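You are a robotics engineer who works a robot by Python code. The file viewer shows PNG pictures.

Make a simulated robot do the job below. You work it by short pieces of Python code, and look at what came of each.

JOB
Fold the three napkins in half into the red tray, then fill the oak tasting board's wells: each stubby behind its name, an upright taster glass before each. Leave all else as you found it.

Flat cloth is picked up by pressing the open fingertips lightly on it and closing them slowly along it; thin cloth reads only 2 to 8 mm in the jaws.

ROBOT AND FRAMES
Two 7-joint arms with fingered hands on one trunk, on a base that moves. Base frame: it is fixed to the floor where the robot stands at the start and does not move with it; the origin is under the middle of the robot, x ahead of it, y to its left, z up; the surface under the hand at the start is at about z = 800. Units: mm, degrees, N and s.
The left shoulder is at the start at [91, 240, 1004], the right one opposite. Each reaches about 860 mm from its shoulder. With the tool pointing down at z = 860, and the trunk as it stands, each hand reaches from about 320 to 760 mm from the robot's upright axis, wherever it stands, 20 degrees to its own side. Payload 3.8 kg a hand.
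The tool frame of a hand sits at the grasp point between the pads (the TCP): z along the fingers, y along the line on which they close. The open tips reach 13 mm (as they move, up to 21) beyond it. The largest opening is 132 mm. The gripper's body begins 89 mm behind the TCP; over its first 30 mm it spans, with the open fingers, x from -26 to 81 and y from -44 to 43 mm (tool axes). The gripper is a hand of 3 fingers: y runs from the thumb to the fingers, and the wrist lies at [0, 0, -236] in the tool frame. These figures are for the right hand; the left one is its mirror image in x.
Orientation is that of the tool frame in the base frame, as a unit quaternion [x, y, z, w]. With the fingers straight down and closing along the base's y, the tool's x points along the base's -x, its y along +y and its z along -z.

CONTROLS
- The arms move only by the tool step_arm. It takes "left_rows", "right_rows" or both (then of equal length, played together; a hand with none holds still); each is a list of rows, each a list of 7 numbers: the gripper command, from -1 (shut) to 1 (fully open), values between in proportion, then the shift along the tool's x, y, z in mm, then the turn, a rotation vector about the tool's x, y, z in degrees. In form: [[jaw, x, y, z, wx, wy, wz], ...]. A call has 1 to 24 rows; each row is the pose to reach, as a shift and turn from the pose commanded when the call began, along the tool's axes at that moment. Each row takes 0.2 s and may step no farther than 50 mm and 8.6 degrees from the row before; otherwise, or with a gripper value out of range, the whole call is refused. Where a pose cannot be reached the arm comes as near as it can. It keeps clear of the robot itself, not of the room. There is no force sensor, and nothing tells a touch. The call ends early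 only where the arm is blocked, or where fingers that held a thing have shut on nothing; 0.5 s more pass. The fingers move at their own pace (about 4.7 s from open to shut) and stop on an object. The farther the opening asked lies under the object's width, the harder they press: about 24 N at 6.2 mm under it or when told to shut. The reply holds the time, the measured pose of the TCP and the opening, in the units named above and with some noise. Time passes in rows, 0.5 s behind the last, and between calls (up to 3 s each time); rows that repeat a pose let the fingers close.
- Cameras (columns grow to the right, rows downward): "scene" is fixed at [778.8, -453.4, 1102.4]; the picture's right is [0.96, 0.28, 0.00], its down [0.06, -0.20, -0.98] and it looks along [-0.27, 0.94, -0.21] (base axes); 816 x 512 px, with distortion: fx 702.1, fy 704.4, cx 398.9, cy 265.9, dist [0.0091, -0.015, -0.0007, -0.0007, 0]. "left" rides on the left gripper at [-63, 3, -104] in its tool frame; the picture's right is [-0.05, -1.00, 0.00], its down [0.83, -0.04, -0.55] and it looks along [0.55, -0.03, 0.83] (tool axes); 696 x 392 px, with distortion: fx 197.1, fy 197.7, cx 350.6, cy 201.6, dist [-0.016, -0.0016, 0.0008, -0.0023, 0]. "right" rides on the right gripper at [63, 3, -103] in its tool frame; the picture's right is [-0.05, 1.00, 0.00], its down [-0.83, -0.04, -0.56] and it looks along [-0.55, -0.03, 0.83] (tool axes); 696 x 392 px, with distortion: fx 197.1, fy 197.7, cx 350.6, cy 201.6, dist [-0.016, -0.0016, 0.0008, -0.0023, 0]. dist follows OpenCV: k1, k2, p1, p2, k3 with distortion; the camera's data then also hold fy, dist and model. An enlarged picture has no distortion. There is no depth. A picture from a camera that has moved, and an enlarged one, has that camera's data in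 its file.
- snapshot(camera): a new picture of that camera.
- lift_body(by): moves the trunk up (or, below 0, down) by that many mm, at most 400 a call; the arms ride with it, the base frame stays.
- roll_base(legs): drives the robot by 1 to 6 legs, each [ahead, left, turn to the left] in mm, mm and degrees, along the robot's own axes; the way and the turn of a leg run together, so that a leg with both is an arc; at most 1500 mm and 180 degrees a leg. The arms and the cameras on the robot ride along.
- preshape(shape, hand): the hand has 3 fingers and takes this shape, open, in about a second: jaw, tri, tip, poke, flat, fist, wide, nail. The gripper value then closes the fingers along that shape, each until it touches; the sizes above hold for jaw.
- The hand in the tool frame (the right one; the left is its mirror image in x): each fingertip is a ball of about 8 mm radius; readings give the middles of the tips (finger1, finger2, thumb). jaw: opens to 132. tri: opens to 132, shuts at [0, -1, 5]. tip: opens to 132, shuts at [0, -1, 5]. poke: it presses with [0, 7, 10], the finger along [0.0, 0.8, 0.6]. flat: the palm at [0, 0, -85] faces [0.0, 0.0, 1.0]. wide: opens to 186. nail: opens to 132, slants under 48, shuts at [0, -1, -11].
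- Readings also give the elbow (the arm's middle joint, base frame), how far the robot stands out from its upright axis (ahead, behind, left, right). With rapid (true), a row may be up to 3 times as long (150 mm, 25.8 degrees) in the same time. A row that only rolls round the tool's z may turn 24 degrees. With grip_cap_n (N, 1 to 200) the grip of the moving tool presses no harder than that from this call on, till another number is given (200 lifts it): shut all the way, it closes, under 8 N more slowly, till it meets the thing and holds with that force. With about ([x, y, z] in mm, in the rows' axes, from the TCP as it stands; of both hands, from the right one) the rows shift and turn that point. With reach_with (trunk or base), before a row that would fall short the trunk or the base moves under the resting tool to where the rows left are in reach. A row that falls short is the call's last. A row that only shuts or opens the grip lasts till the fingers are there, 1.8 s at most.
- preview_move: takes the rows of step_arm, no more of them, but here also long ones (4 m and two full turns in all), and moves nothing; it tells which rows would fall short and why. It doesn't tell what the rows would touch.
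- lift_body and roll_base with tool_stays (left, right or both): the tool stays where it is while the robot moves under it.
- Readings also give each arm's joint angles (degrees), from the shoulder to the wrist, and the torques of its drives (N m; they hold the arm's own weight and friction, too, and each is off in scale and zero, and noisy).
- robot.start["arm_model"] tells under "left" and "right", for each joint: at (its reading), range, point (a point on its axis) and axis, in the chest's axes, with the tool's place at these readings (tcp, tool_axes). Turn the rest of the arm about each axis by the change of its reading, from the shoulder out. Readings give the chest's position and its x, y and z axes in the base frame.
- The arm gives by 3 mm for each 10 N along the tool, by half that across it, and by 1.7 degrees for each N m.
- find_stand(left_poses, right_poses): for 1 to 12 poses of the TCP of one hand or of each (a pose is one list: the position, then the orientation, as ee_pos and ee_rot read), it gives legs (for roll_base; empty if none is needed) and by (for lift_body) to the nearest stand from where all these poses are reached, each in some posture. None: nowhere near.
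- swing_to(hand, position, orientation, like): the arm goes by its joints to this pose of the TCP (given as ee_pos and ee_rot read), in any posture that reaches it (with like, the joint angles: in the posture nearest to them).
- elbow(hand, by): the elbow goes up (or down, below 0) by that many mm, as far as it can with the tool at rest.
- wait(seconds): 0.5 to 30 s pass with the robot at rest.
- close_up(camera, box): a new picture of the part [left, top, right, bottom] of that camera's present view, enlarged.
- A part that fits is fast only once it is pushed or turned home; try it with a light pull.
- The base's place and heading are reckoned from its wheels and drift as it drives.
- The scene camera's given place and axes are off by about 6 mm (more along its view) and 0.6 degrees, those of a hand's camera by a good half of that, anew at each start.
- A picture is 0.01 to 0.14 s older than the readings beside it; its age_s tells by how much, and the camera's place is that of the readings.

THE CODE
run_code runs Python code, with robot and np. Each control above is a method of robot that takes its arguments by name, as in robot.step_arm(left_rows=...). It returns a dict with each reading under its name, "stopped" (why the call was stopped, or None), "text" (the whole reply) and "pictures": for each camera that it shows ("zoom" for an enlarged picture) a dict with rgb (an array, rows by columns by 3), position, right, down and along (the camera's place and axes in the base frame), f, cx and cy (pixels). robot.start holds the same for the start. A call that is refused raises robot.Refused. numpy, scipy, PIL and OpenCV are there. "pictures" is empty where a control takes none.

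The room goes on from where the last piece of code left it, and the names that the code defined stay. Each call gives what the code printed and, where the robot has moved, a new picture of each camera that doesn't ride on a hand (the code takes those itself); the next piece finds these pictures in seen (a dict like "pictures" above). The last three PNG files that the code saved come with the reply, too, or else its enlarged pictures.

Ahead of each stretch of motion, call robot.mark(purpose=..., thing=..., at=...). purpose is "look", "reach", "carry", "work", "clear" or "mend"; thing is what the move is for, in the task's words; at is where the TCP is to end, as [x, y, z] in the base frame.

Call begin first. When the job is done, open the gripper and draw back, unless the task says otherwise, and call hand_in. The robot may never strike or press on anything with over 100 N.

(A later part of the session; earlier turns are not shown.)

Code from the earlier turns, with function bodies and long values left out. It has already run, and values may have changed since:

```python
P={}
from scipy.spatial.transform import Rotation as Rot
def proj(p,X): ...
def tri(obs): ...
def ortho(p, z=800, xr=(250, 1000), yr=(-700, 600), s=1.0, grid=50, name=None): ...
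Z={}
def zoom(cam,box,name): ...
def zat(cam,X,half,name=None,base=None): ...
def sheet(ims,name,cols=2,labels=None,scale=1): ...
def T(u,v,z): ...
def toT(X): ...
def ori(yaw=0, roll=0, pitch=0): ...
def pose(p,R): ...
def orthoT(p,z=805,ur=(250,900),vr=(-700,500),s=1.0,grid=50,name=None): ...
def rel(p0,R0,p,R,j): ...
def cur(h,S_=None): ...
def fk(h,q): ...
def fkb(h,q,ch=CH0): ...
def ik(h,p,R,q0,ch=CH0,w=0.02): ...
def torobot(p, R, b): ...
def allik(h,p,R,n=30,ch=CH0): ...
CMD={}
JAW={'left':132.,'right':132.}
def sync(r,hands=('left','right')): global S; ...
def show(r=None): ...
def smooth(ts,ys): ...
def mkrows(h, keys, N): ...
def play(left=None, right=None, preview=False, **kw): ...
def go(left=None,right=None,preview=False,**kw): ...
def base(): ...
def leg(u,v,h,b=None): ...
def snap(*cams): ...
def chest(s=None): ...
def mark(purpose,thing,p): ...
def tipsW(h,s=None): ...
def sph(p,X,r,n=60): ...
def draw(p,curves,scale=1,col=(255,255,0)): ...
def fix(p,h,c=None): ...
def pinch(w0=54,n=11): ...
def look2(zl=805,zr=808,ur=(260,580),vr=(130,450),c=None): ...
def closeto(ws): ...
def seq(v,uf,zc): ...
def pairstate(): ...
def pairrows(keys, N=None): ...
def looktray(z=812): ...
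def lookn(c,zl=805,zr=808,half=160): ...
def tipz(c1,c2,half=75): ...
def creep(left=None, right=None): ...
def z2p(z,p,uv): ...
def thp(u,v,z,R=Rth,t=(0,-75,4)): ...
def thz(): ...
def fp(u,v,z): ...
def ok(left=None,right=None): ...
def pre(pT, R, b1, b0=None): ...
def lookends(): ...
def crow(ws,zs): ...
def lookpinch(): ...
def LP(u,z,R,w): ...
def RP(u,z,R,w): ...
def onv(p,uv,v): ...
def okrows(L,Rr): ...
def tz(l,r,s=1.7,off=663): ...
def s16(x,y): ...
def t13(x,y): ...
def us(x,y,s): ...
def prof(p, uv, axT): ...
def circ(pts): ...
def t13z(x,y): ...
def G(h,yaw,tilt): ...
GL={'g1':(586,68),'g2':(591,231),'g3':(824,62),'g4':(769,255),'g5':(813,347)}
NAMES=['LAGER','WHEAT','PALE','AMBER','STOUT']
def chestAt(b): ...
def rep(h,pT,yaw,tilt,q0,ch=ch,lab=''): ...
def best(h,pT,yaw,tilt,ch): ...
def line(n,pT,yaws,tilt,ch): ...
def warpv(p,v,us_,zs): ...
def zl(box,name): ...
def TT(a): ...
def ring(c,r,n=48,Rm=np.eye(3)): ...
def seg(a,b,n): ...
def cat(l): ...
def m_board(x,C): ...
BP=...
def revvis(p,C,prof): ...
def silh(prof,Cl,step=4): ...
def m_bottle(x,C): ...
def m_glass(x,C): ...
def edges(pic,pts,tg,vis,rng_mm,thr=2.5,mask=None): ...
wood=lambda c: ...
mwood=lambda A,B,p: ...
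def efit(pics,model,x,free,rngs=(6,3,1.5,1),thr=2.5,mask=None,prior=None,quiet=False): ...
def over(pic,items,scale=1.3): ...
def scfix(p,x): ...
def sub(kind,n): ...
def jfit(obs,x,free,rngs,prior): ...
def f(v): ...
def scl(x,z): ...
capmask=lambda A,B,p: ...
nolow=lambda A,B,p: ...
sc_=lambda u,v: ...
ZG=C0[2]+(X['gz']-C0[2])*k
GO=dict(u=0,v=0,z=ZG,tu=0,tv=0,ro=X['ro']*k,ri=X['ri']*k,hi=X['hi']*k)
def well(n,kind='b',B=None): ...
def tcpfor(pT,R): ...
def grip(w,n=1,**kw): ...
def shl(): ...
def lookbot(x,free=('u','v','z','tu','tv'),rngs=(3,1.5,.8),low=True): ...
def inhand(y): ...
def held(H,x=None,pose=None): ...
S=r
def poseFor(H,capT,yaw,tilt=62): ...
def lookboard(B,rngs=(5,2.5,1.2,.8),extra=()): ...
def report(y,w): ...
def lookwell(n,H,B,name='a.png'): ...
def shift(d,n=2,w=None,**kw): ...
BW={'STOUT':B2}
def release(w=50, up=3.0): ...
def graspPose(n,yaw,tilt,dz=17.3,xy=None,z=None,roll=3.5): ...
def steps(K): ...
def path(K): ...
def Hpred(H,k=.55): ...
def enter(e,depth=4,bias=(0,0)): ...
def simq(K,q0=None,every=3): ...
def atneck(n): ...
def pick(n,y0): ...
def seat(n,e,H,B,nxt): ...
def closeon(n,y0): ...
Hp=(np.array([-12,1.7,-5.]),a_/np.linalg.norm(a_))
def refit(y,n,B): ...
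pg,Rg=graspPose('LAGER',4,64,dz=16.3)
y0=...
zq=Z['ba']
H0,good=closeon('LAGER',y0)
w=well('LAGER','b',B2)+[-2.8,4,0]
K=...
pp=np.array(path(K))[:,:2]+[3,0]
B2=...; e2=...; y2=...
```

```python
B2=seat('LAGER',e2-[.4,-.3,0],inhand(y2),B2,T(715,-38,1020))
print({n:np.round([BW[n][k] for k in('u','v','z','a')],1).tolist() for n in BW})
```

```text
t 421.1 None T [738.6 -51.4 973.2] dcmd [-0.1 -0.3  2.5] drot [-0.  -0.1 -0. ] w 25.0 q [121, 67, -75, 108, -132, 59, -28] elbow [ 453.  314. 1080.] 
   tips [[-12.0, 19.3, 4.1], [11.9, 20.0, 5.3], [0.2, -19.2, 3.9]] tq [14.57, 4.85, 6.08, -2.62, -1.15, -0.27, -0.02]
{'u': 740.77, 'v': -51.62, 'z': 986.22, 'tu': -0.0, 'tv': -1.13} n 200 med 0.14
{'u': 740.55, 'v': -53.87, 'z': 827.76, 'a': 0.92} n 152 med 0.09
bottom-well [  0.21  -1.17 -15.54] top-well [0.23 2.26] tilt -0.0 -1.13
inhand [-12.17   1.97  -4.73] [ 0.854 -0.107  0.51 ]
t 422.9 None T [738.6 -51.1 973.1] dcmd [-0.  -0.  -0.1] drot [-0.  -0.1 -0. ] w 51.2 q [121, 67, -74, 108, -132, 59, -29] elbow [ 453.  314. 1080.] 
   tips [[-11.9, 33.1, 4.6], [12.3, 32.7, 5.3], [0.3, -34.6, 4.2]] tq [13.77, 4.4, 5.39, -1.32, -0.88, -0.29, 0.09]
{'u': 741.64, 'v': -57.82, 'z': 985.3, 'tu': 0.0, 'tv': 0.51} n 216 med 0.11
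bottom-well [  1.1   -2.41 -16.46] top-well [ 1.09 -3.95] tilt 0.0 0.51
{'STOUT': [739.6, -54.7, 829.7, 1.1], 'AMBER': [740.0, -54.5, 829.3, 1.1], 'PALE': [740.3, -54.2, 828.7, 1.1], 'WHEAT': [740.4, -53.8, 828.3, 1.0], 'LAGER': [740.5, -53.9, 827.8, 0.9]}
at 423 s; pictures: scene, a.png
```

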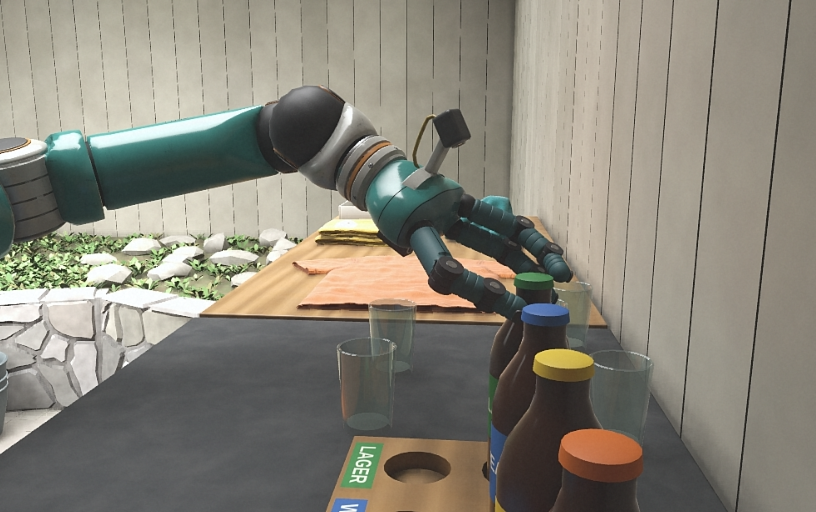

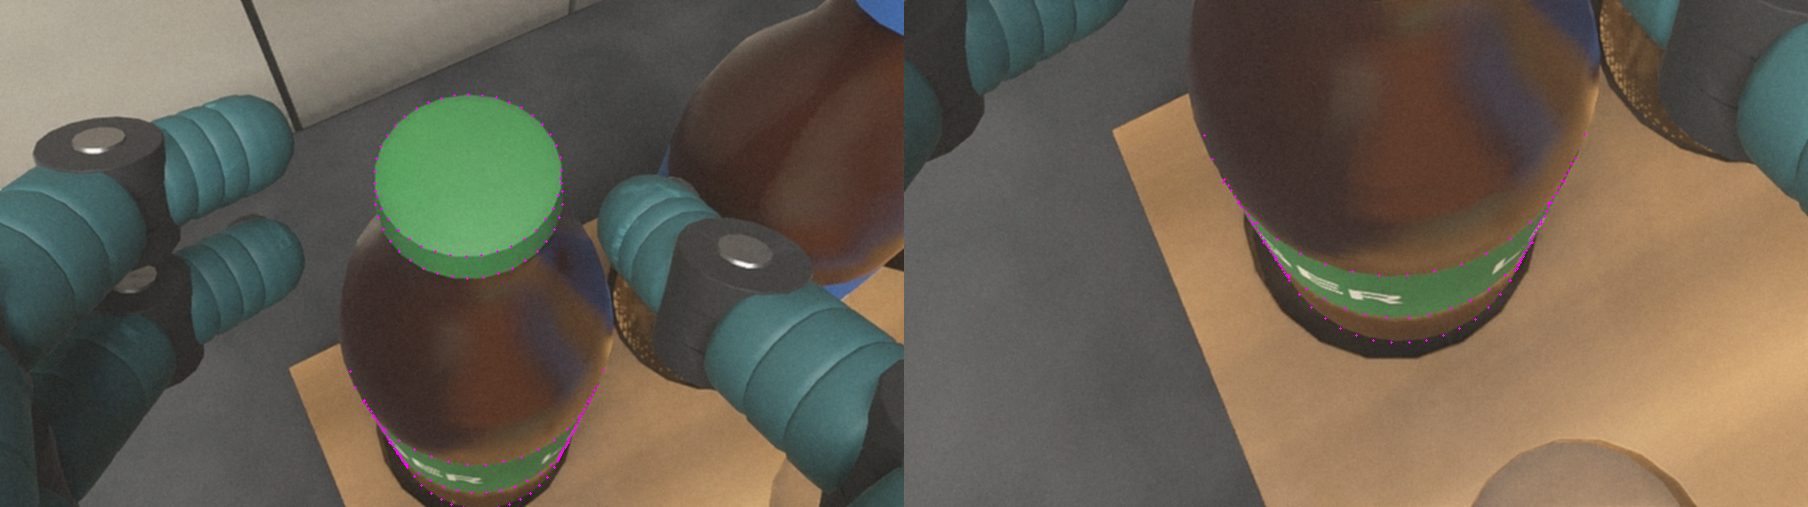

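```python
GL['g4']=(776.8,258.3); GL['g5']=(821,355.5)
def handsph(w):
    out=[]
    kn=min(w/2+35,70)
    for x,s in((-12,1),(12,1),(0,-1)):
        pts=np.array([(x,s*(w/2+8.5),5,9.5),(x,s*(w/2+8.5+(kn-w/2-8.5)*.55),-11,11),(x,s*kn,-39,13.5),(x,s*33,-88,13)])
        for a,b in zip(pts[:-1],pts[1:]):
            for t in np.linspace(0,1,4,endpoint=False): out.append(a+(b-a)*t)
    for z in(-105,-125,-145):
        for y in(-17,17): out.append((0,y,z,29))
    out+=[(38,0,-112,14),(38,0,-132,14),(-66,2,-108,18),(-76,2,-122,18),(-45,2,-115,10),(0,0,-170,38),(0,0,-200,42),(0,0,-236,50)]
    return np.array(out,float)
GP=np.array([(0,29.25),(-84,24.)])
def dist_rev(c,xy,top,prof):
    r=np.hypot(c[:,0]-xy[0],c[:,1]-xy[1]); zs=np.linspace(0,prof[-1,0],60); rs=np.interp(-zs,-prof[:,0],prof[:,1])
    return np.hypot(np.maximum(r[:,None]-rs[None,:],0),c[:,2:3]-(top+zs)[None,:]).min(1)
PLACED={}
def clear(K,skip=(),carry=None,extra=None):
    rows=mkrows('left',K,int(K[-1][0])); ob={n:(well(n,'b',BW[n])[:2]+[1,-2],986,BP) for n in NAMES}
    ob.update({g:(GL[g],884,GP) for g in GL if g not in PLACED}); ob.update({g:(well(n,'g',BW[n])[:2],896,GP) for g,n in PLACED.items()})
    if extra: ob.update(extra)
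    m={}; prev=(CMD['left'][0],CMD['left'][1],JAW['left'])
    for i,row in enumerate(rows):
        for t in(.33,.67,1):
            p=prev[0]+(row[0]-prev[0])*t; R=prev[1]*Rot.from_rotvec((prev[1].inv()*row[1]).as_rotvec()*t); w=max(row[2],55) if carry is not None else row[2]
            s=handsph(w); c=toT(p+R.apply(s[:,:3])); r=s[:,3]
            if carry is not None:
                a=np.linspace(0,2*np.pi,16,endpoint=False); top=toT(p+R.apply(carry[0]))
                g=np.vstack([np.c_[top[0]+rr*np.cos(a),top[1]+rr*np.sin(a),top[2]+dz+0*a] for dz,rr in((0,29.3),(-42,26.6),(-84,24))]); c=np.vstack([c,g]); r=np.r_[r,np.zeros(len(g))]
            for n,o in ob.items():
                if n in skip: continue
                d=(dist_rev(c,*o)-r).min()
                if d<m.get(n,(1e9,))[0]: m[n]=(round(d),i+1)
        prev=row
    return {n:v for n,v in m.items() if v[0]<45}
def gGrasp(xy,yaw,tilt,dz=22,z=None):
    R=G('left',yaw,tilt); return T(xy[0],xy[1],(ZG if z is None else z)-dz)-R.apply([0,-.3,4.5]),R
ch=chest(); q0=np.array(S['left_joint angles'],float)
def qq(p,R):
    q,e,mg=ik('left',p,R,q0,ch,w=.003); return f'q2 {q[1]:.0f} q4 {q[3]:.0f} q6 {q[5]:.0f} e{e:.0f}'
def cl1(p,R,w,ob):
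    s=handsph(w); c=toT(p+R.apply(s[:,:3])); return {n:round((dist_rev(c,*o)-s[:,3]).min()) for n,o in ob.items()}
for n,tl in(('STOUT',46),('STOUT',52),('AMBER',42),('LAGER',45)):
    i=NAMES.index(n); ob={m:(well(m,'b',BW[m])[:2],986,BP) for m in NAMES[max(0,i-1):i+2]}
    if i<4: ob['gl']=(well(NAMES[i+1],'g')[:2],896,GP)
    for yaw in(-45,-35,-25):
        p,R=gGrasp(well(n,'g',BW[n])[:2],yaw,tl,z=905); p2,_=gGrasp(well(n,'g',BW[n])[:2],yaw,tl,z=896); print(n,tl,yaw,qq(p,R),cl1(p2,R,68,ob))
for g,tl,ys in(('g3',52,(-20,-5)),('g1',42,(-45,-35,-25)),('g2',38,(-20,-10,0)),('g4',45,(-10,5)),('g5',45,(0,15))):
    print(g,tl,[(y,qq(*gGrasp(GL[g],y,tl))) for y in ys])
```

```text
STOUT 46 -45 q2 5 q4 45 q6 45 e0 {'AMBER': 14, 'STOUT': 13}
STOUT 46 -35 q2 1 q4 40 q6 54 e0 {'AMBER': 23, 'STOUT': 20}
STOUT 46 -25 q2 -8 q4 28 q6 58 e0 {'AMBER': 32, 'STOUT': 27}
STOUT 52 -45 q2 9 q4 54 q6 43 e0 {'AMBER': 15, 'STOUT': 14}
STOUT 52 -35 q2 4 q4 50 q6 51 e0 {'AMBER': 25, 'STOUT': 21}
STOUT 52 -25 q2 -3 q4 41 q6 57 e0 {'AMBER': 33, 'STOUT': 28}
AMBER 42 -45 q2 24 q4 71 q6 58 e0 {'PALE': 13, 'AMBER': 12, 'STOUT': 83, 'gl': 31}
AMBER 42 -35 q2 20 q4 70 q6 62 e0 {'PALE': 21, 'AMBER': 19, 'STOUT': 83, 'gl': 24}
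AMBER 42 -25 q2 16 q4 66 q6 67 e0 {'PALE': 30, 'AMBER': 27, 'STOUT': 75, 'gl': 16}
LAGER 45 -45 q2 71 q4 116 q6 55 e0 {'LAGER': 13, 'WHEAT': 84, 'gl': 32}
LAGER 45 -35 q2 69 q4 118 q6 63 e0 {'LAGER': 20, 'WHEAT': 83, 'gl': 25}
LAGER 45 -25 q2 66 q4 119 q6 69 e0 {'LAGER': 27, 'WHEAT': 76, 'gl': 18}
g3 52 [(-20, 'q2 68 q4 88 q6 46 e0'), (-5, 'q2 64 q4 89 q6 57 e0')]
g1 42 [(-45, 'q2 96 q4 130 q6 48 e0'), (-35, 'q2 93 q4 134 q6 55 e0'), (-25, 'q2 90 q4 137 q6 65 e0')]
g2 38 [(-20, 'q2 118 q4 130 q6 41 e0'), (-10, 'q2 116 q4 133 q6 49 e0'), (0, 'q2 109 q4 133 q6 63 e0')]
g4 45 [(-10, 'q2 92 q4 97 q6 47 e0'), (5, 'q2 89 q4 100 q6 58 e0')]
g5 45 [(0, 'q2 90 q4 79 q6 45 e0'), (15, 'q2 87 q4 82 q6 54 e0')]
at 423 s; pictures: none, as the robot has not moved
```

```python
def lookglass(x,free=('u','v','z','tu','tv'),rngs=(4,2,1,.7),box=(230,125,480,266),prior=None):
    a=zl(box,'ga')
    y=efit([a],m_glass,x,list(free),rngs,thr=1.5,prior=prior); return y,a
def atglass(g):
    x=dict(GO,u=GL[g][0],v=GL[g][1]); y,a=lookglass(x,('u','v','z'))
    y=efit([a],m_glass,y,['u','v','z','tu','tv'],(1.2,.7),thr=1.5)
    print('inhand',np.round(inhand(y)[0],1),'wanted',np.round(CMD['left'][1].inv().apply(T(*GL[g],ZG)-CMD['left'][0]),1))
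    snap('left'); sheet([over(a,[(m_glass,y)]),over(P['left'],[])],'a.png',2); return y
pg,Rg=gGrasp(GL['g3'],-8,48)
K=[(3,T(720,-41,1018),None,58),(8,T(770,52,1000),G('left',-12,52),74),(12,T(806,61,905),G('left',-8,48),76),(15,pg,Rg,76)]
print(steps(K),path(K),clear(K)); simq(K,every=5)
```

```text
(np.float64(31.0), np.float64(4.9), np.float64(0.42)) [[734, -50, 985], [725, -46, 1006], [720, -41, 1018], [724, -29, 1017], [733, -6, 1015], [746, 19, 1011], [759, 41, 1006], [770, 52, 1000], [779, 56, 985], [789, 58, 958], [798, 60, 928], [806, 61, 905], [816, 61, 887], [825, 60, 872], [829, 59, 865]] {'LAGER': (9, 1), 'WHEAT': (41, 1), 'g3': (8, 14)}
5 [733, -6, 1015] [125, 73, -72, 109, -123, 63, -31] e 0.0 elbow [433, 338, 1103]
10 [789, 58, 958] [122, 71, -75, 96, -120, 65, -30] e 0.0 elbow [441, 332, 1086]
15 [829, 59, 865] [114, 64, -78, 86, -126, 56, -29] e 0.0 elbow [460, 310, 1044]
at 423 s; pictures: none, as the robot has not moved
```

```python
K=[(3,T(722,-41,1016),None,58),(8,T(778,54,982),G('left',-12,52),74),(14,pg,Rg,76)]
c=clear(K); print(steps(K),path(K),c)
if steps(K)[0]<49.8 and min(v[0] for v in c.values())>=6 and ok(left=K):
    mark('reach','taster glass',pg); go(left=K); shl(); y0=atglass('g3')
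```

```text
(np.float64(31.0), np.float64(5.0), np.float64(0.44)) [[734, -50, 984], [726, -46, 1005], [722, -41, 1016], [726, -28, 1014], [737, -5, 1009], [751, 22, 1001], [766, 44, 992], [778, 54, 982], [789, 56, 966], [800, 57, 943], [811, 58, 916], [820, 59, 891], [827, 59, 872], [829, 59, 865]] {'LAGER': (8, 6), 'WHEAT': (41, 1), 'g3': (7, 13)}
t 426.1 None T [829.4  58.6 865.6] dcmd [ 0.4 -0.9  0.5] drot [-0.  -0.2 -0.1] w 72.8 q [114, 64, -79, 86, -126, 56, -29] elbow [ 460.  310. 1044.] 
   tips [[-12.9, 45.5, 4.8], [11.5, 45.3, 5.0], [0.4, -46.6, 4.2]] tq [15.76, 5.74, 5.15, -1.37, -0.72, -0.28, 0.0]
{'u': 830.32, 'v': 58.51, 'z': 883.6} n 108 med 0.19
{'u': 830.16, 'v': 57.92, 'z': 884.83, 'tu': 0.09, 'tv': 0.54} n 111 med 0.05
inhand [-14.9  -0.6 -12.2] wanted [-16.3  -0.3 -10.2]
at 426 s; pictures: scene, a.png
```

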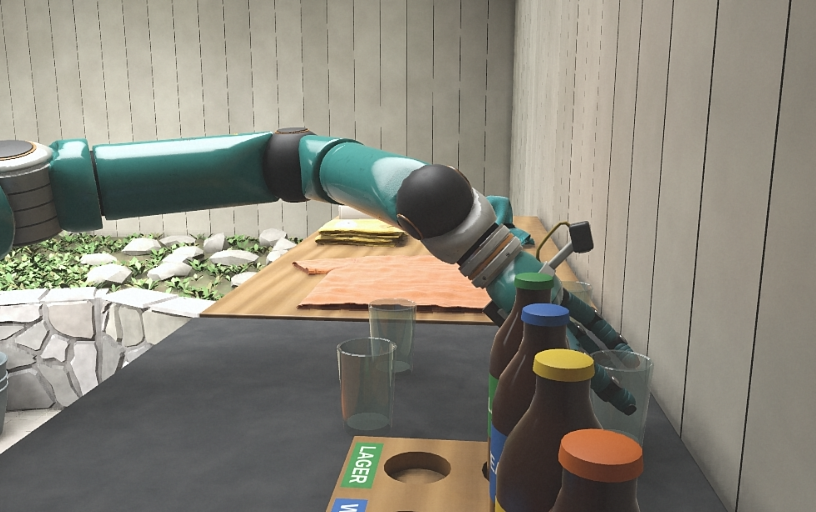

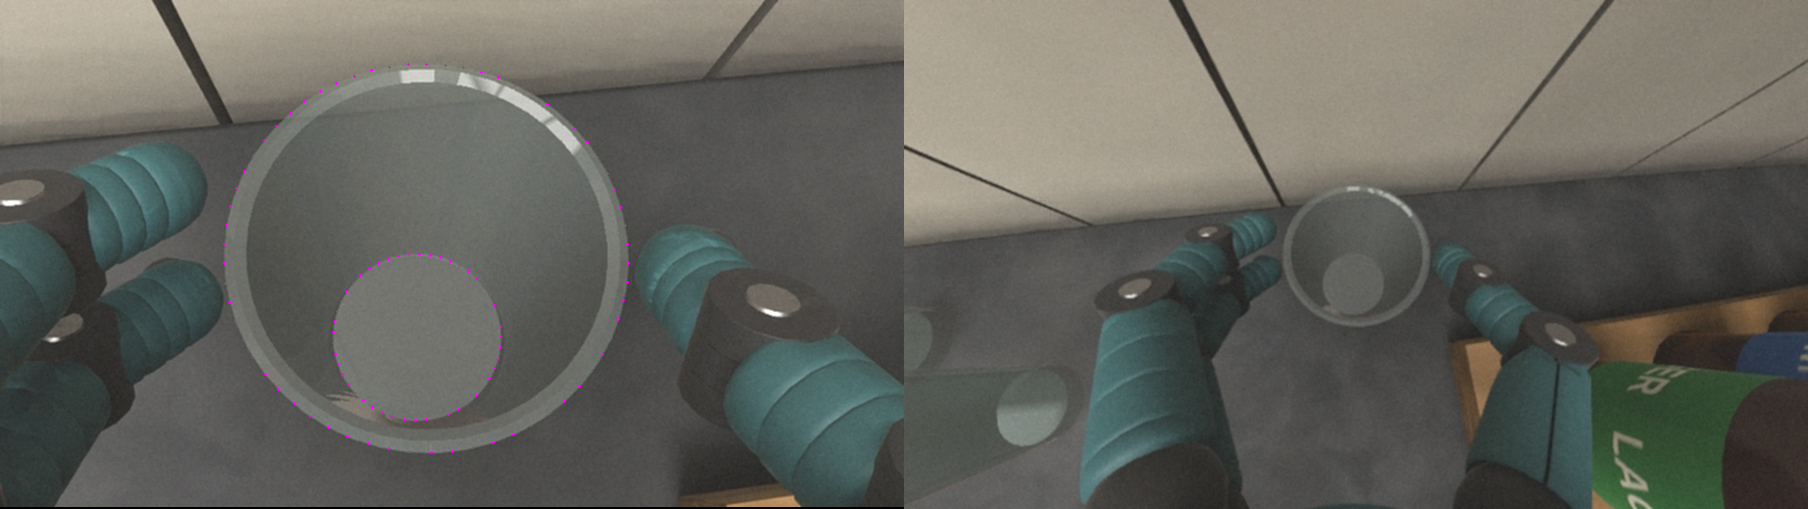

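```python
def closeglass(g,y0,cap=10):
    p,R=CMD['left']; want=R.inv().apply(T(*GL[g],ZG)-p); d=R.apply(inhand(y0)[0]-want); d[2]=0; print('corr',np.round(toT(d),1))
    if np.linalg.norm(d)>1.2: q=p+d; rows=[(q,R,68),(q,R,40),(q,R,40)]
    else: q=p; rows=[(q,R,40),(q,R,40)]
    mark('reach','taster glass',q); play(rows,None,grip_cap_n=cap); shl()
    y,a=lookglass(y0); H=inhand(y); print('closed',np.round(H[0],1),np.round(H[1],3))
    sheet([over(a,[(m_glass,y)])],'b.png',1)
    return H,(50<S['left_width']<60 and abs(y['tu'])<4 and abs(y['tv'])<4)
H0,good=closeglass('g3',y0)
```

```text
corr [-2.4  0.1  0. ]
t 427.5 None T [826.1  59.2 865.8] dcmd [-0.4 -0.4  0.7] drot [ 0.  -0.2  0. ] w 49.0 q [114, 65, -79, 87, -126, 56, -28] elbow [ 460.  311. 1044.] 
   tips [[-12.4, 32.9, 5.3], [12.9, 31.7, 3.7], [-0.2, -32.3, 3.8]] tq [15.91, 5.42, 4.9, -1.16, -0.59, -0.15, 0.03]
{'u': 830.25, 'v': 58.58, 'z': 884.76, 'tu': 0.14, 'tv': 0.49} n 97 med 0.05
closed [-16.9   0.   -9.6] [0.744 0.009 0.668]
at 428 s; pictures: scene, b.png
```

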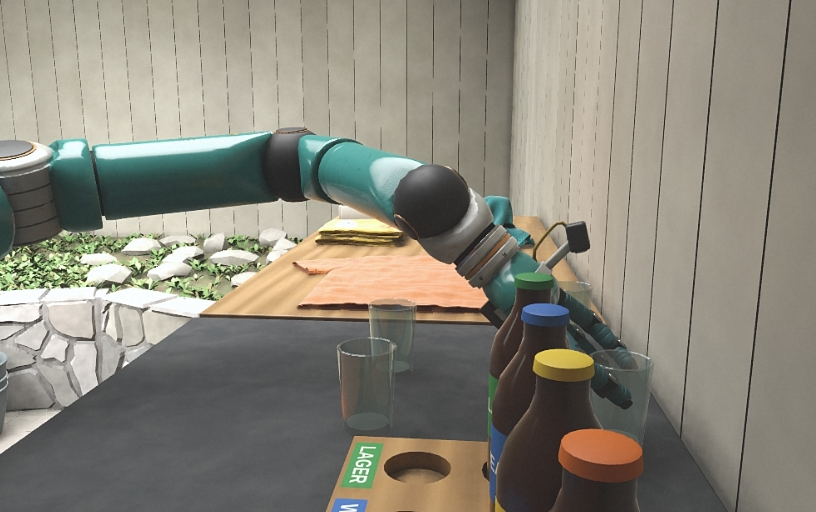

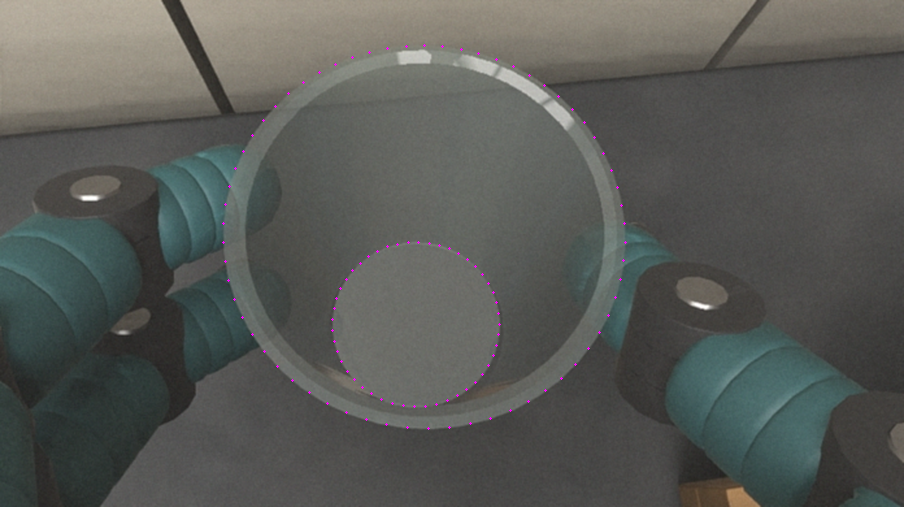

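```python
mark('carry','taster glass',T(*well('STOUT','g')[:2],878))
shift((0,0,15),2); shl()
y,a=lookglass(held(H0,GO)); H1=inhand(y); print('lifted',np.round(H1[0],1),np.round(H1[1],3))
q=robot.close_up(camera='scene',box=[540,320,700,440])['pictures']['zoom']
sheet([over(a,[(m_glass,y)]),over(q,[],1.1)],'b.png',2)
```

```text
t 428.4 None T [826.9  59.5 880.3] dcmd [0.4 0.  0.2] drot [-0.  -0.2 -0.1] w 49.0 q [115, 65, -78, 87, -124, 57, -30] elbow [ 458.  312. 1050.] 
   tips [[-12.4, 32.9, 5.3], [13.0, 32.8, 4.9], [-0.2, -32.3, 3.8]] tq [16.28, 5.58, 5.42, -1.04, -0.83, -0.32, 0.02]
{'u': 830.58, 'v': 58.98, 'z': 898.35, 'tu': 0.72, 'tv': 0.21} n 100 med 0.14
lifted [-15.9  -0.   -9.3] [0.737 0.006 0.676]
at 428 s; pictures: scene, b.png
```

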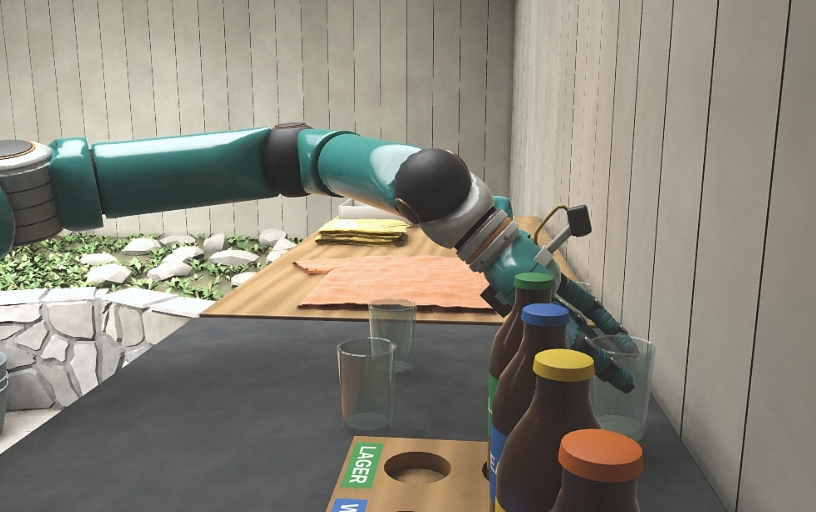

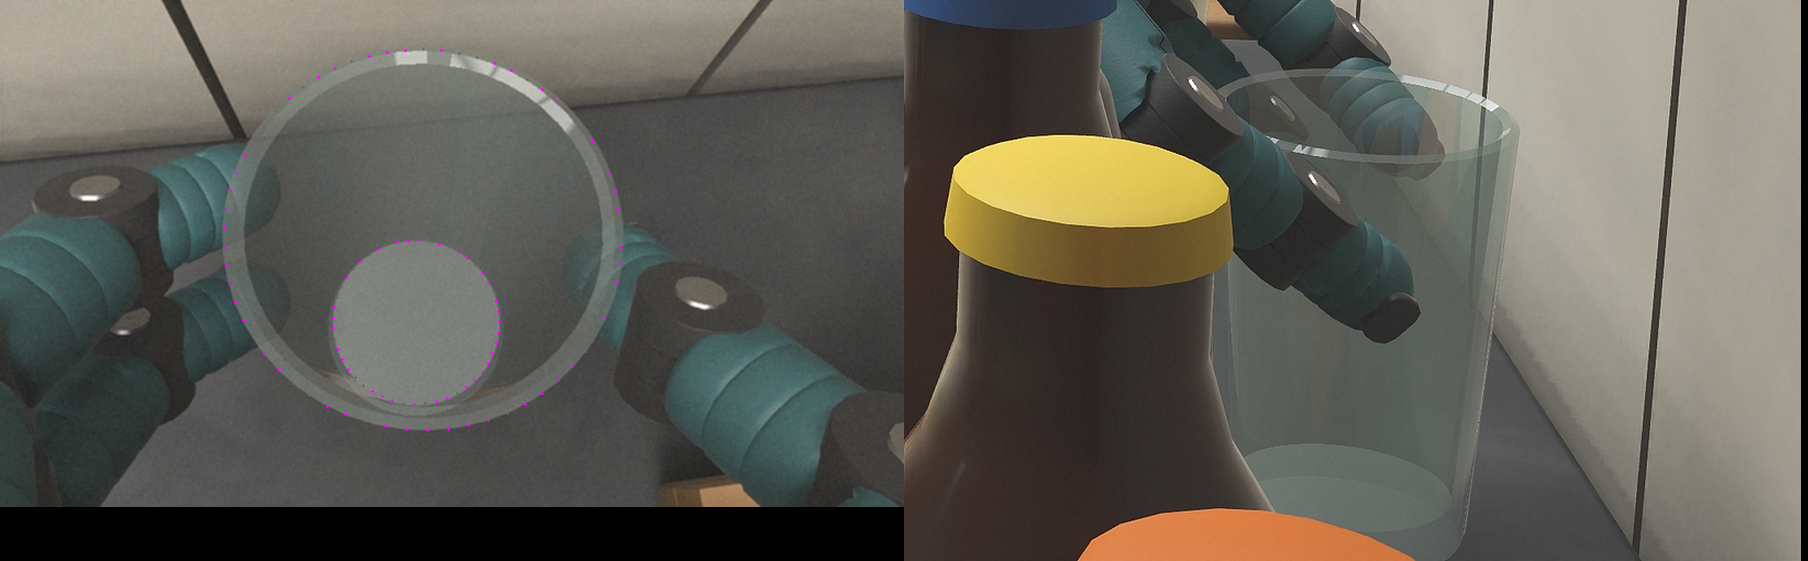

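```python
def gpose(H,top,yaw): return poseFor(H,top,yaw,np.degrees(np.arccos(H[1][2])))
w=well('STOUT','g',BW['STOUT']); print(w)
Hg=(H1[0],H1[1])
K=[(3,*gpose(Hg,(810,62,930),-8),None),(7,*gpose(Hg,(700,48,945),-14),None),(11,*gpose(Hg,(636,-70,945),-22),None),(20,*gpose(Hg,(w[0]-8,w[1]+18,936),-32),None),(23,*gpose(Hg,(w[0],w[1],w[2]+84+7),-33),None)]
c=clear(K,skip=('g3',),carry=Hg); print(steps(K),path(K),c,ok(left=K)); simq(K,every=4)
```

```text
[ 661.11165825 -423.38222098  829.74988709]
(np.float64(46.7), np.float64(2.2), np.float64(0.35)) [[824, 60, 887], [816, 62, 901], [806, 62, 912], [787, 61, 918], [756, 59, 922], [723, 54, 926], [696, 49, 927], [675, 33, 927], [654, 3, 927], [639, -33, 927], [632, -69, 927], [633, -105, 927], [634, -147, 927], [635, -192, 926], [637, -239, 925], [640, -284, 924], [642, -326, 923], [645, -361, 921], [647, -388, 920], [650, -403, 918], [653, -412, 913], [656, -419, 906], [658, -421, 903]] {'LAGER': (19, 5), 'WHEAT': (42, 14), 'PALE': (38, 16), 'AMBER': (32, 23), 'STOUT': (25, 23), 'g1': (40, 9)} True
4 [787, 61, 918] [118, 71, -76, 97, -121, 63, -28] e 0.0 elbow [443, 334, 1072]
8 [675, 33, 927] [120, 78, -74, 122, -122, 69, -19] e 0.0 elbow [417, 367, 1086]
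12 [633, -105, 927] [125, 58, -75, 118, -124, 76, -12] e 0.0 elbow [472, 265, 1085]
16 [640, -284, 924] [130, 29, -77, 88, -125, 72, -17] e 0.0 elbow [482, 99, 1078]
20 [650, -403, 918] [133, 6, -76, 52, -122, 63, -31] e 0.0 elbow [432, -20, 1063]
at 428 s; pictures: scene
```

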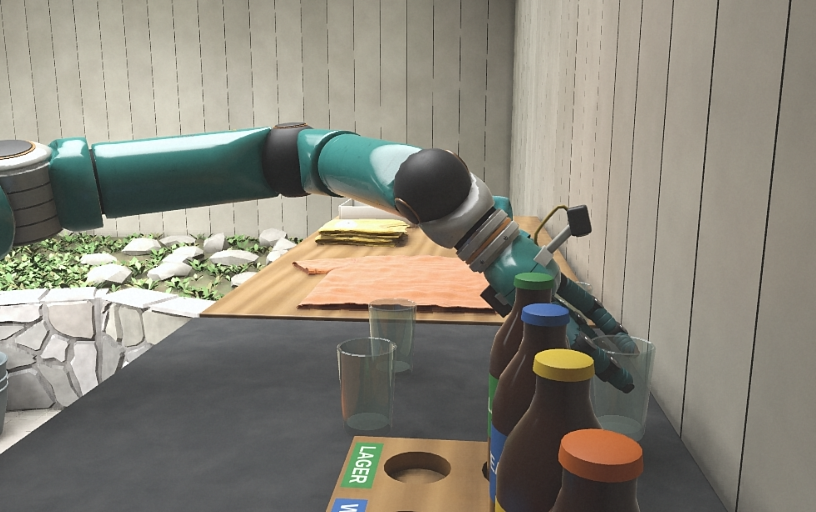

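```python
def lookgwell(n,H,B,name='a.png'):
    y,a=lookglass(held(H,GO)); w0=well(n,'g',B)
    c2=zl([230,190,480,331],'gc'); d=zl([200,260,434,392],'gd'); f=zl([330,240,600,392],'gf')
    later=[well(m,'g',B)[:2] for m in NAMES[NAMES.index(n):]]
    def mk(A,B_,p):
        m=mwood(A,B_,p)&(p[:,0]<700)
        for q in later: m&=np.linalg.norm(p[:,:2]-q,axis=1)>35
        return m
    B2=efit([c2,d,f],m_board,B,['u','v','z','a'],(3,1.5,1,.8),mask=mk,prior=dict(z=1.,a=.1))
    e=report(dict(y,h=84),well(n,'g',B2)); Hn=inhand(y); print('inhand',np.round(Hn[0],2),np.round(Hn[1],3))
    z=zl([290,178,410,246],'ge')
    sheet([over(p,[(m_glass,y),(m_board,B2)]) for p in [a,d]]+[over(z,[(m_glass,y),(m_board,B2)]),over(z,[])],name,2)
    return e,y,Hn,B2
K=[(3,*gpose(Hg,(812,68,930),-8),None),(7,*gpose(Hg,(698,58,945),-14),None),(11,*gpose(Hg,(634,-65,945),-22),None),(20,*gpose(Hg,(w[0]-8,w[1]+18,936),-32),None),(23,*gpose(Hg,(w[0],w[1],w[2]+84+7),-33),None)]
c=clear(K,skip=('g3',),carry=Hg); print(steps(K),c)
if steps(K)[0]<49.8 and min(v[0] for v in c.values())>=20 and ok(left=K):
    mark('carry','taster glass',K[-1][1]); go(left=K); shl()
    e,y,H2,B2=lookgwell('STOUT',Hg,BW['STOUT'])
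```

```text
(np.float64(47.4), np.float64(2.2), np.float64(0.4)) {'LAGER': (26, 5), 'WHEAT': (44, 14), 'PALE': (39, 16), 'AMBER': (32, 23), 'STOUT': (25, 23), 'g1': (33, 9)}
t 433.6 None T [ 658.1 -421.5  903. ] dcmd [ 0.4 -0.2  0.3] drot [-0.1 -0.   0. ] w 49.0 q [133, 0, -76, 42, -120, 59, -36] elbow [ 415.  -43. 1052.] 
   tips [[-12.4, 32.9, 5.3], [13.0, 32.8, 4.9], [-0.2, -32.3, 3.8]] tq [16.97, 8.08, 3.02, -0.93, -0.83, -0.37, 0.08]
{'u': 661.86, 'v': -423.54, 'z': 921.94, 'tu': -0.06, 'tv': -0.02} n 102 med 0.05
{'u': 739.81, 'v': -55.02, 'z': 827.62, 'a': 0.92} n 67 med 0.06
bottom-well [ 1.41 -0.12 10.32] top-well [ 1.5  -0.09] tilt -0.06 -0.02
inhand [-16.85   0.14  -9.65] [0.738 0.007 0.675]
at 434 s; pictures: scene, a.png
```

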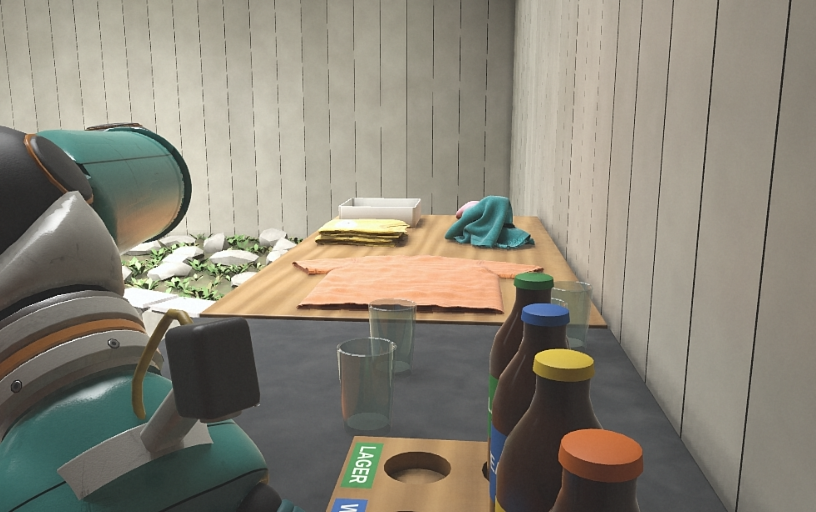

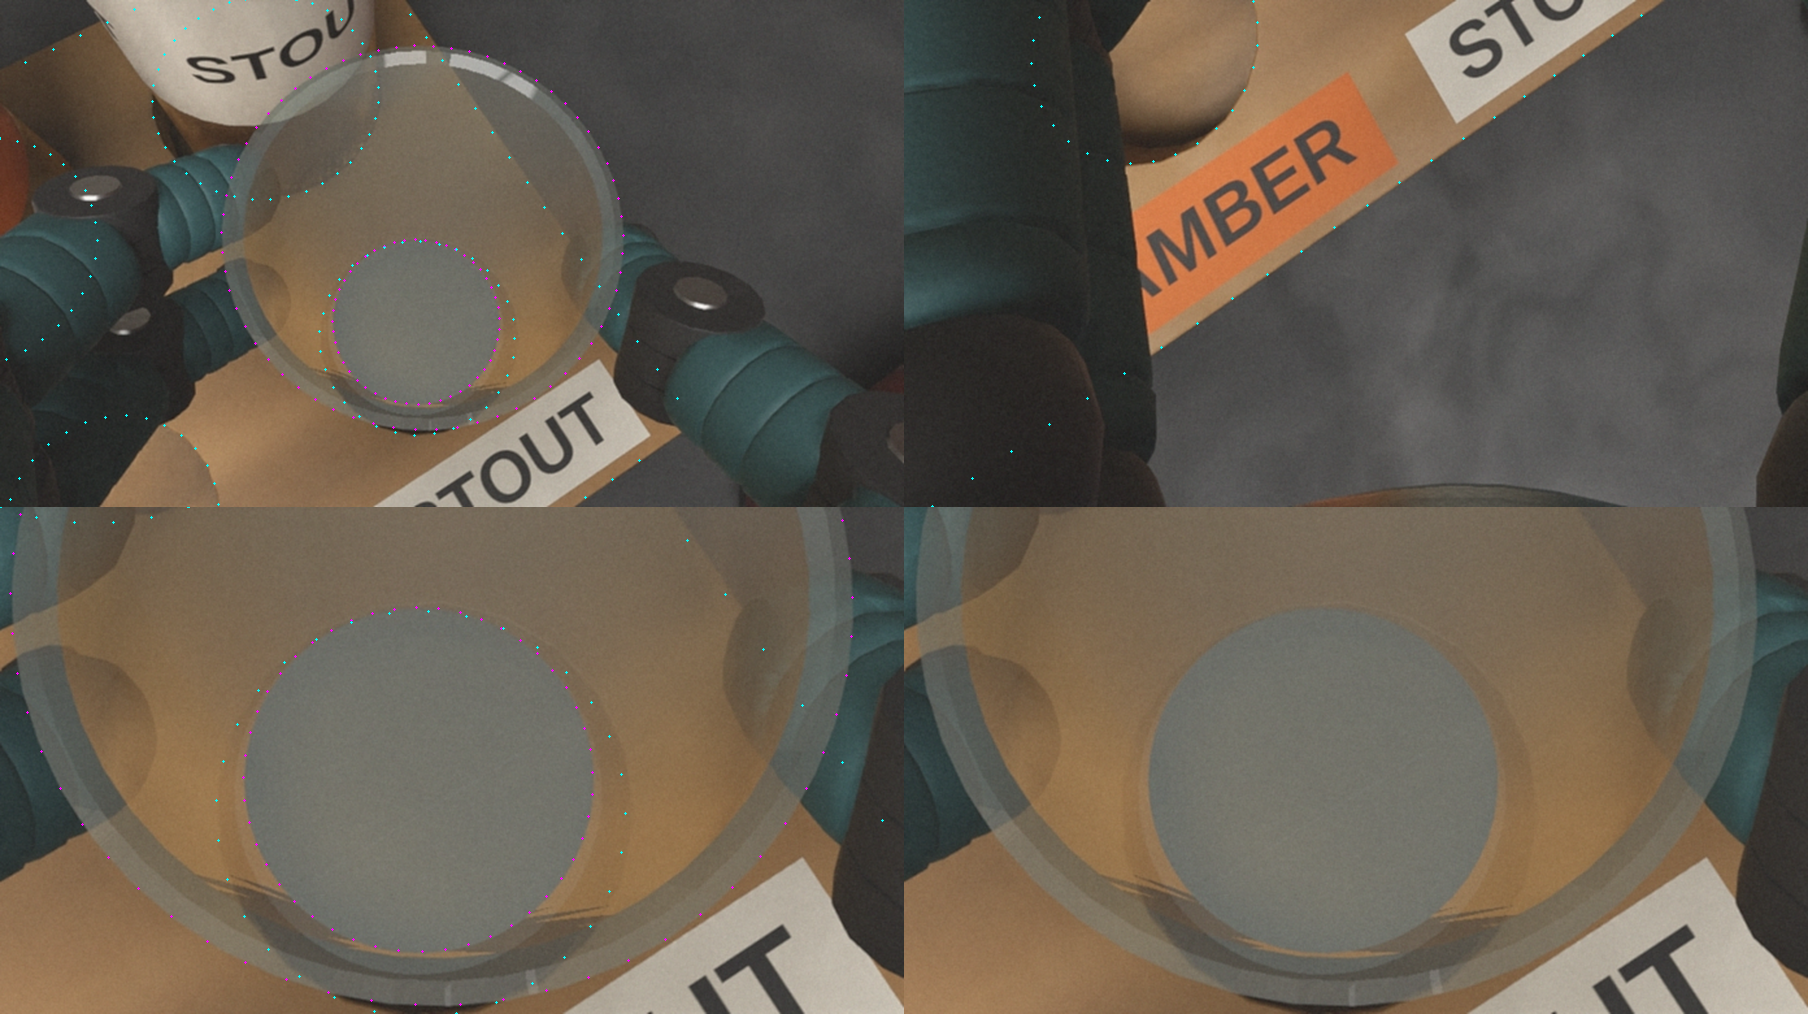

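```python
def fitwell(n,y,B):
    w0=well(n,'g',B); later=[well(m,'g',B)[:2] for m in NAMES[NAMES.index(n)+1:]]
    pg_=m_glass(y,None)[0]; C=toT(Z['ga']['position']); uvg=proj(Z['ga'],TT(pg_))
    def mk(A,B_,p):
        uv=proj(Z['ga'],TT(p)); far=np.linalg.norm(uv[:,None]-uvg[None],axis=2).min(1)>7
        own=np.linalg.norm(p[:,:2]-w0[:2],axis=1)<35
        m=(p[:,0]<705)&far&(own|mwood(A,B_,p))
        for q in later: m&=np.linalg.norm(p[:,:2]-q,axis=1)>35
        return m
    B2=efit([Z['ga'],Z['ge'],Z['gc'],Z['gd'],Z['gf']],m_board,dict(B,a=1.06),['u','v','z'],(2,1.2,.8,.6),thr=1.2,mask=mk)
    e=report(dict(y,h=84),well(n,'g',B2)); print(np.round(well(n,'g',B2),1))
    sheet([over(Z['ge'],[(m_glass,y),(m_board,B2)]),over(Z['gc'],[(m_glass,y),(m_board,B2)])],'b.png',2); return e,B2
e,B2=fitwell('STOUT',y,BW['STOUT'])
```

```text
{'u': 739.18, 'v': -55.34, 'z': 829.14} n 118 med 0.15
bottom-well [1.12 0.4  8.8 ] top-well [1.21 0.43] tilt -0.06 -0.02
[ 660.6 -424.   829.1]
at 434 s; pictures: b.png
```

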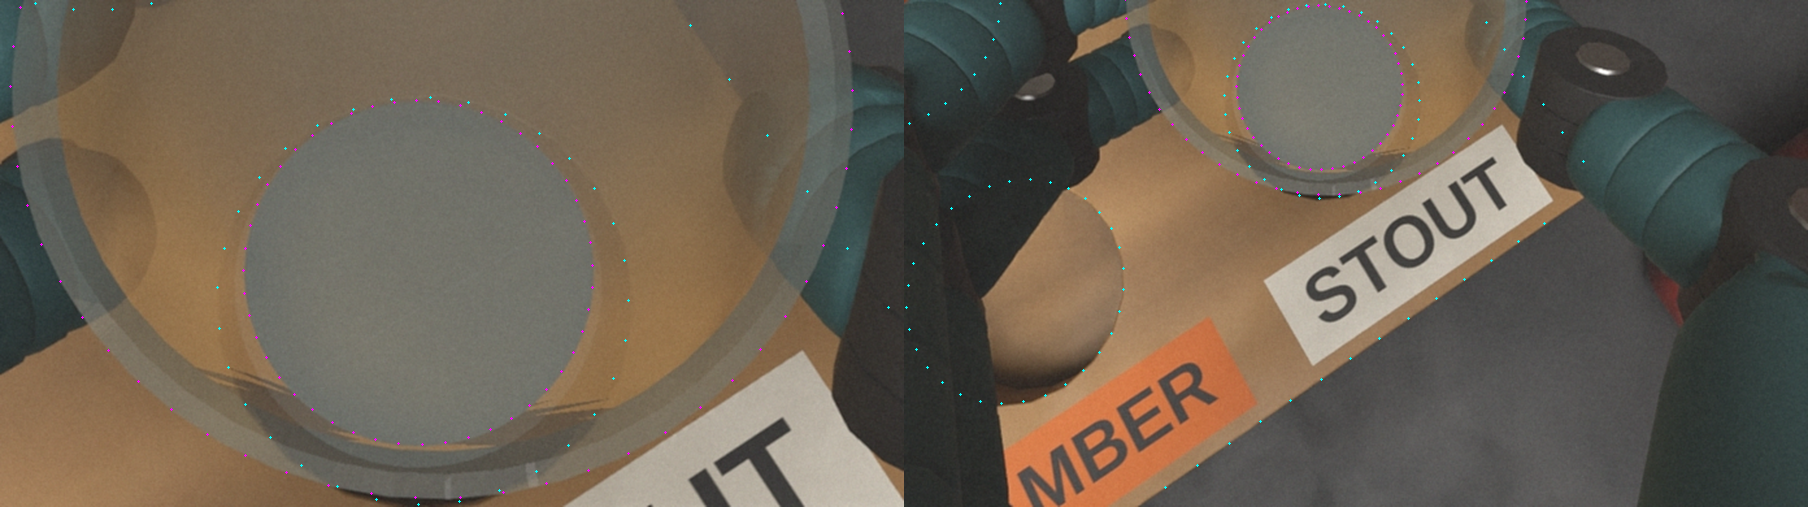

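```python
p=CMD['left'][0]
mark('carry','taster glass',p+T(-e[0],-e[1],-e[2]-17))
go(left=[(3,p+T(-e[0],-e[1],-e[2]-5),None,None)]); shl()
e_,y,H3,_=lookgwell('STOUT',H2,B2); e,B2=fitwell('STOUT',y,B2)
```

```text
t 434.6 None T [ 656.4 -422.2  889. ] dcmd [-0.3 -0.5  0. ] drot [-0.1 -0.   0. ] w 49.0 q [132, 0, -78, 42, -121, 58, -35] elbow [ 416.  -42. 1045.] 
   tips [[-12.4, 32.9, 5.3], [13.0, 32.8, 4.9], [-0.2, -32.3, 3.8]] tq [17.03, 7.01, 3.2, -1.45, -0.71, -0.52, -0.08]
{'u': 660.09, 'v': -424.25, 'z': 908.2, 'tu': -0.03, 'tv': -0.03} n 99 med 0.03
{'u': 740.08, 'v': -55.08, 'z': 828.07, 'a': 0.93} n 59 med 0.04
bottom-well [-0.68 -0.76 -3.86] top-well [-0.65 -0.71] tilt -0.03 -0.03
inhand [-17.02   0.13  -9.85] [0.737 0.007 0.675]
{'u': 739.51, 'v': -55.44, 'z': 829.28} n 148 med 0.14
bottom-well [-0.93 -0.23 -5.07] top-well [-0.89 -0.18] tilt -0.03 -0.03
[ 661.  -424.1  829.3]
at 435 s; pictures: scene, a.png, b.png
```

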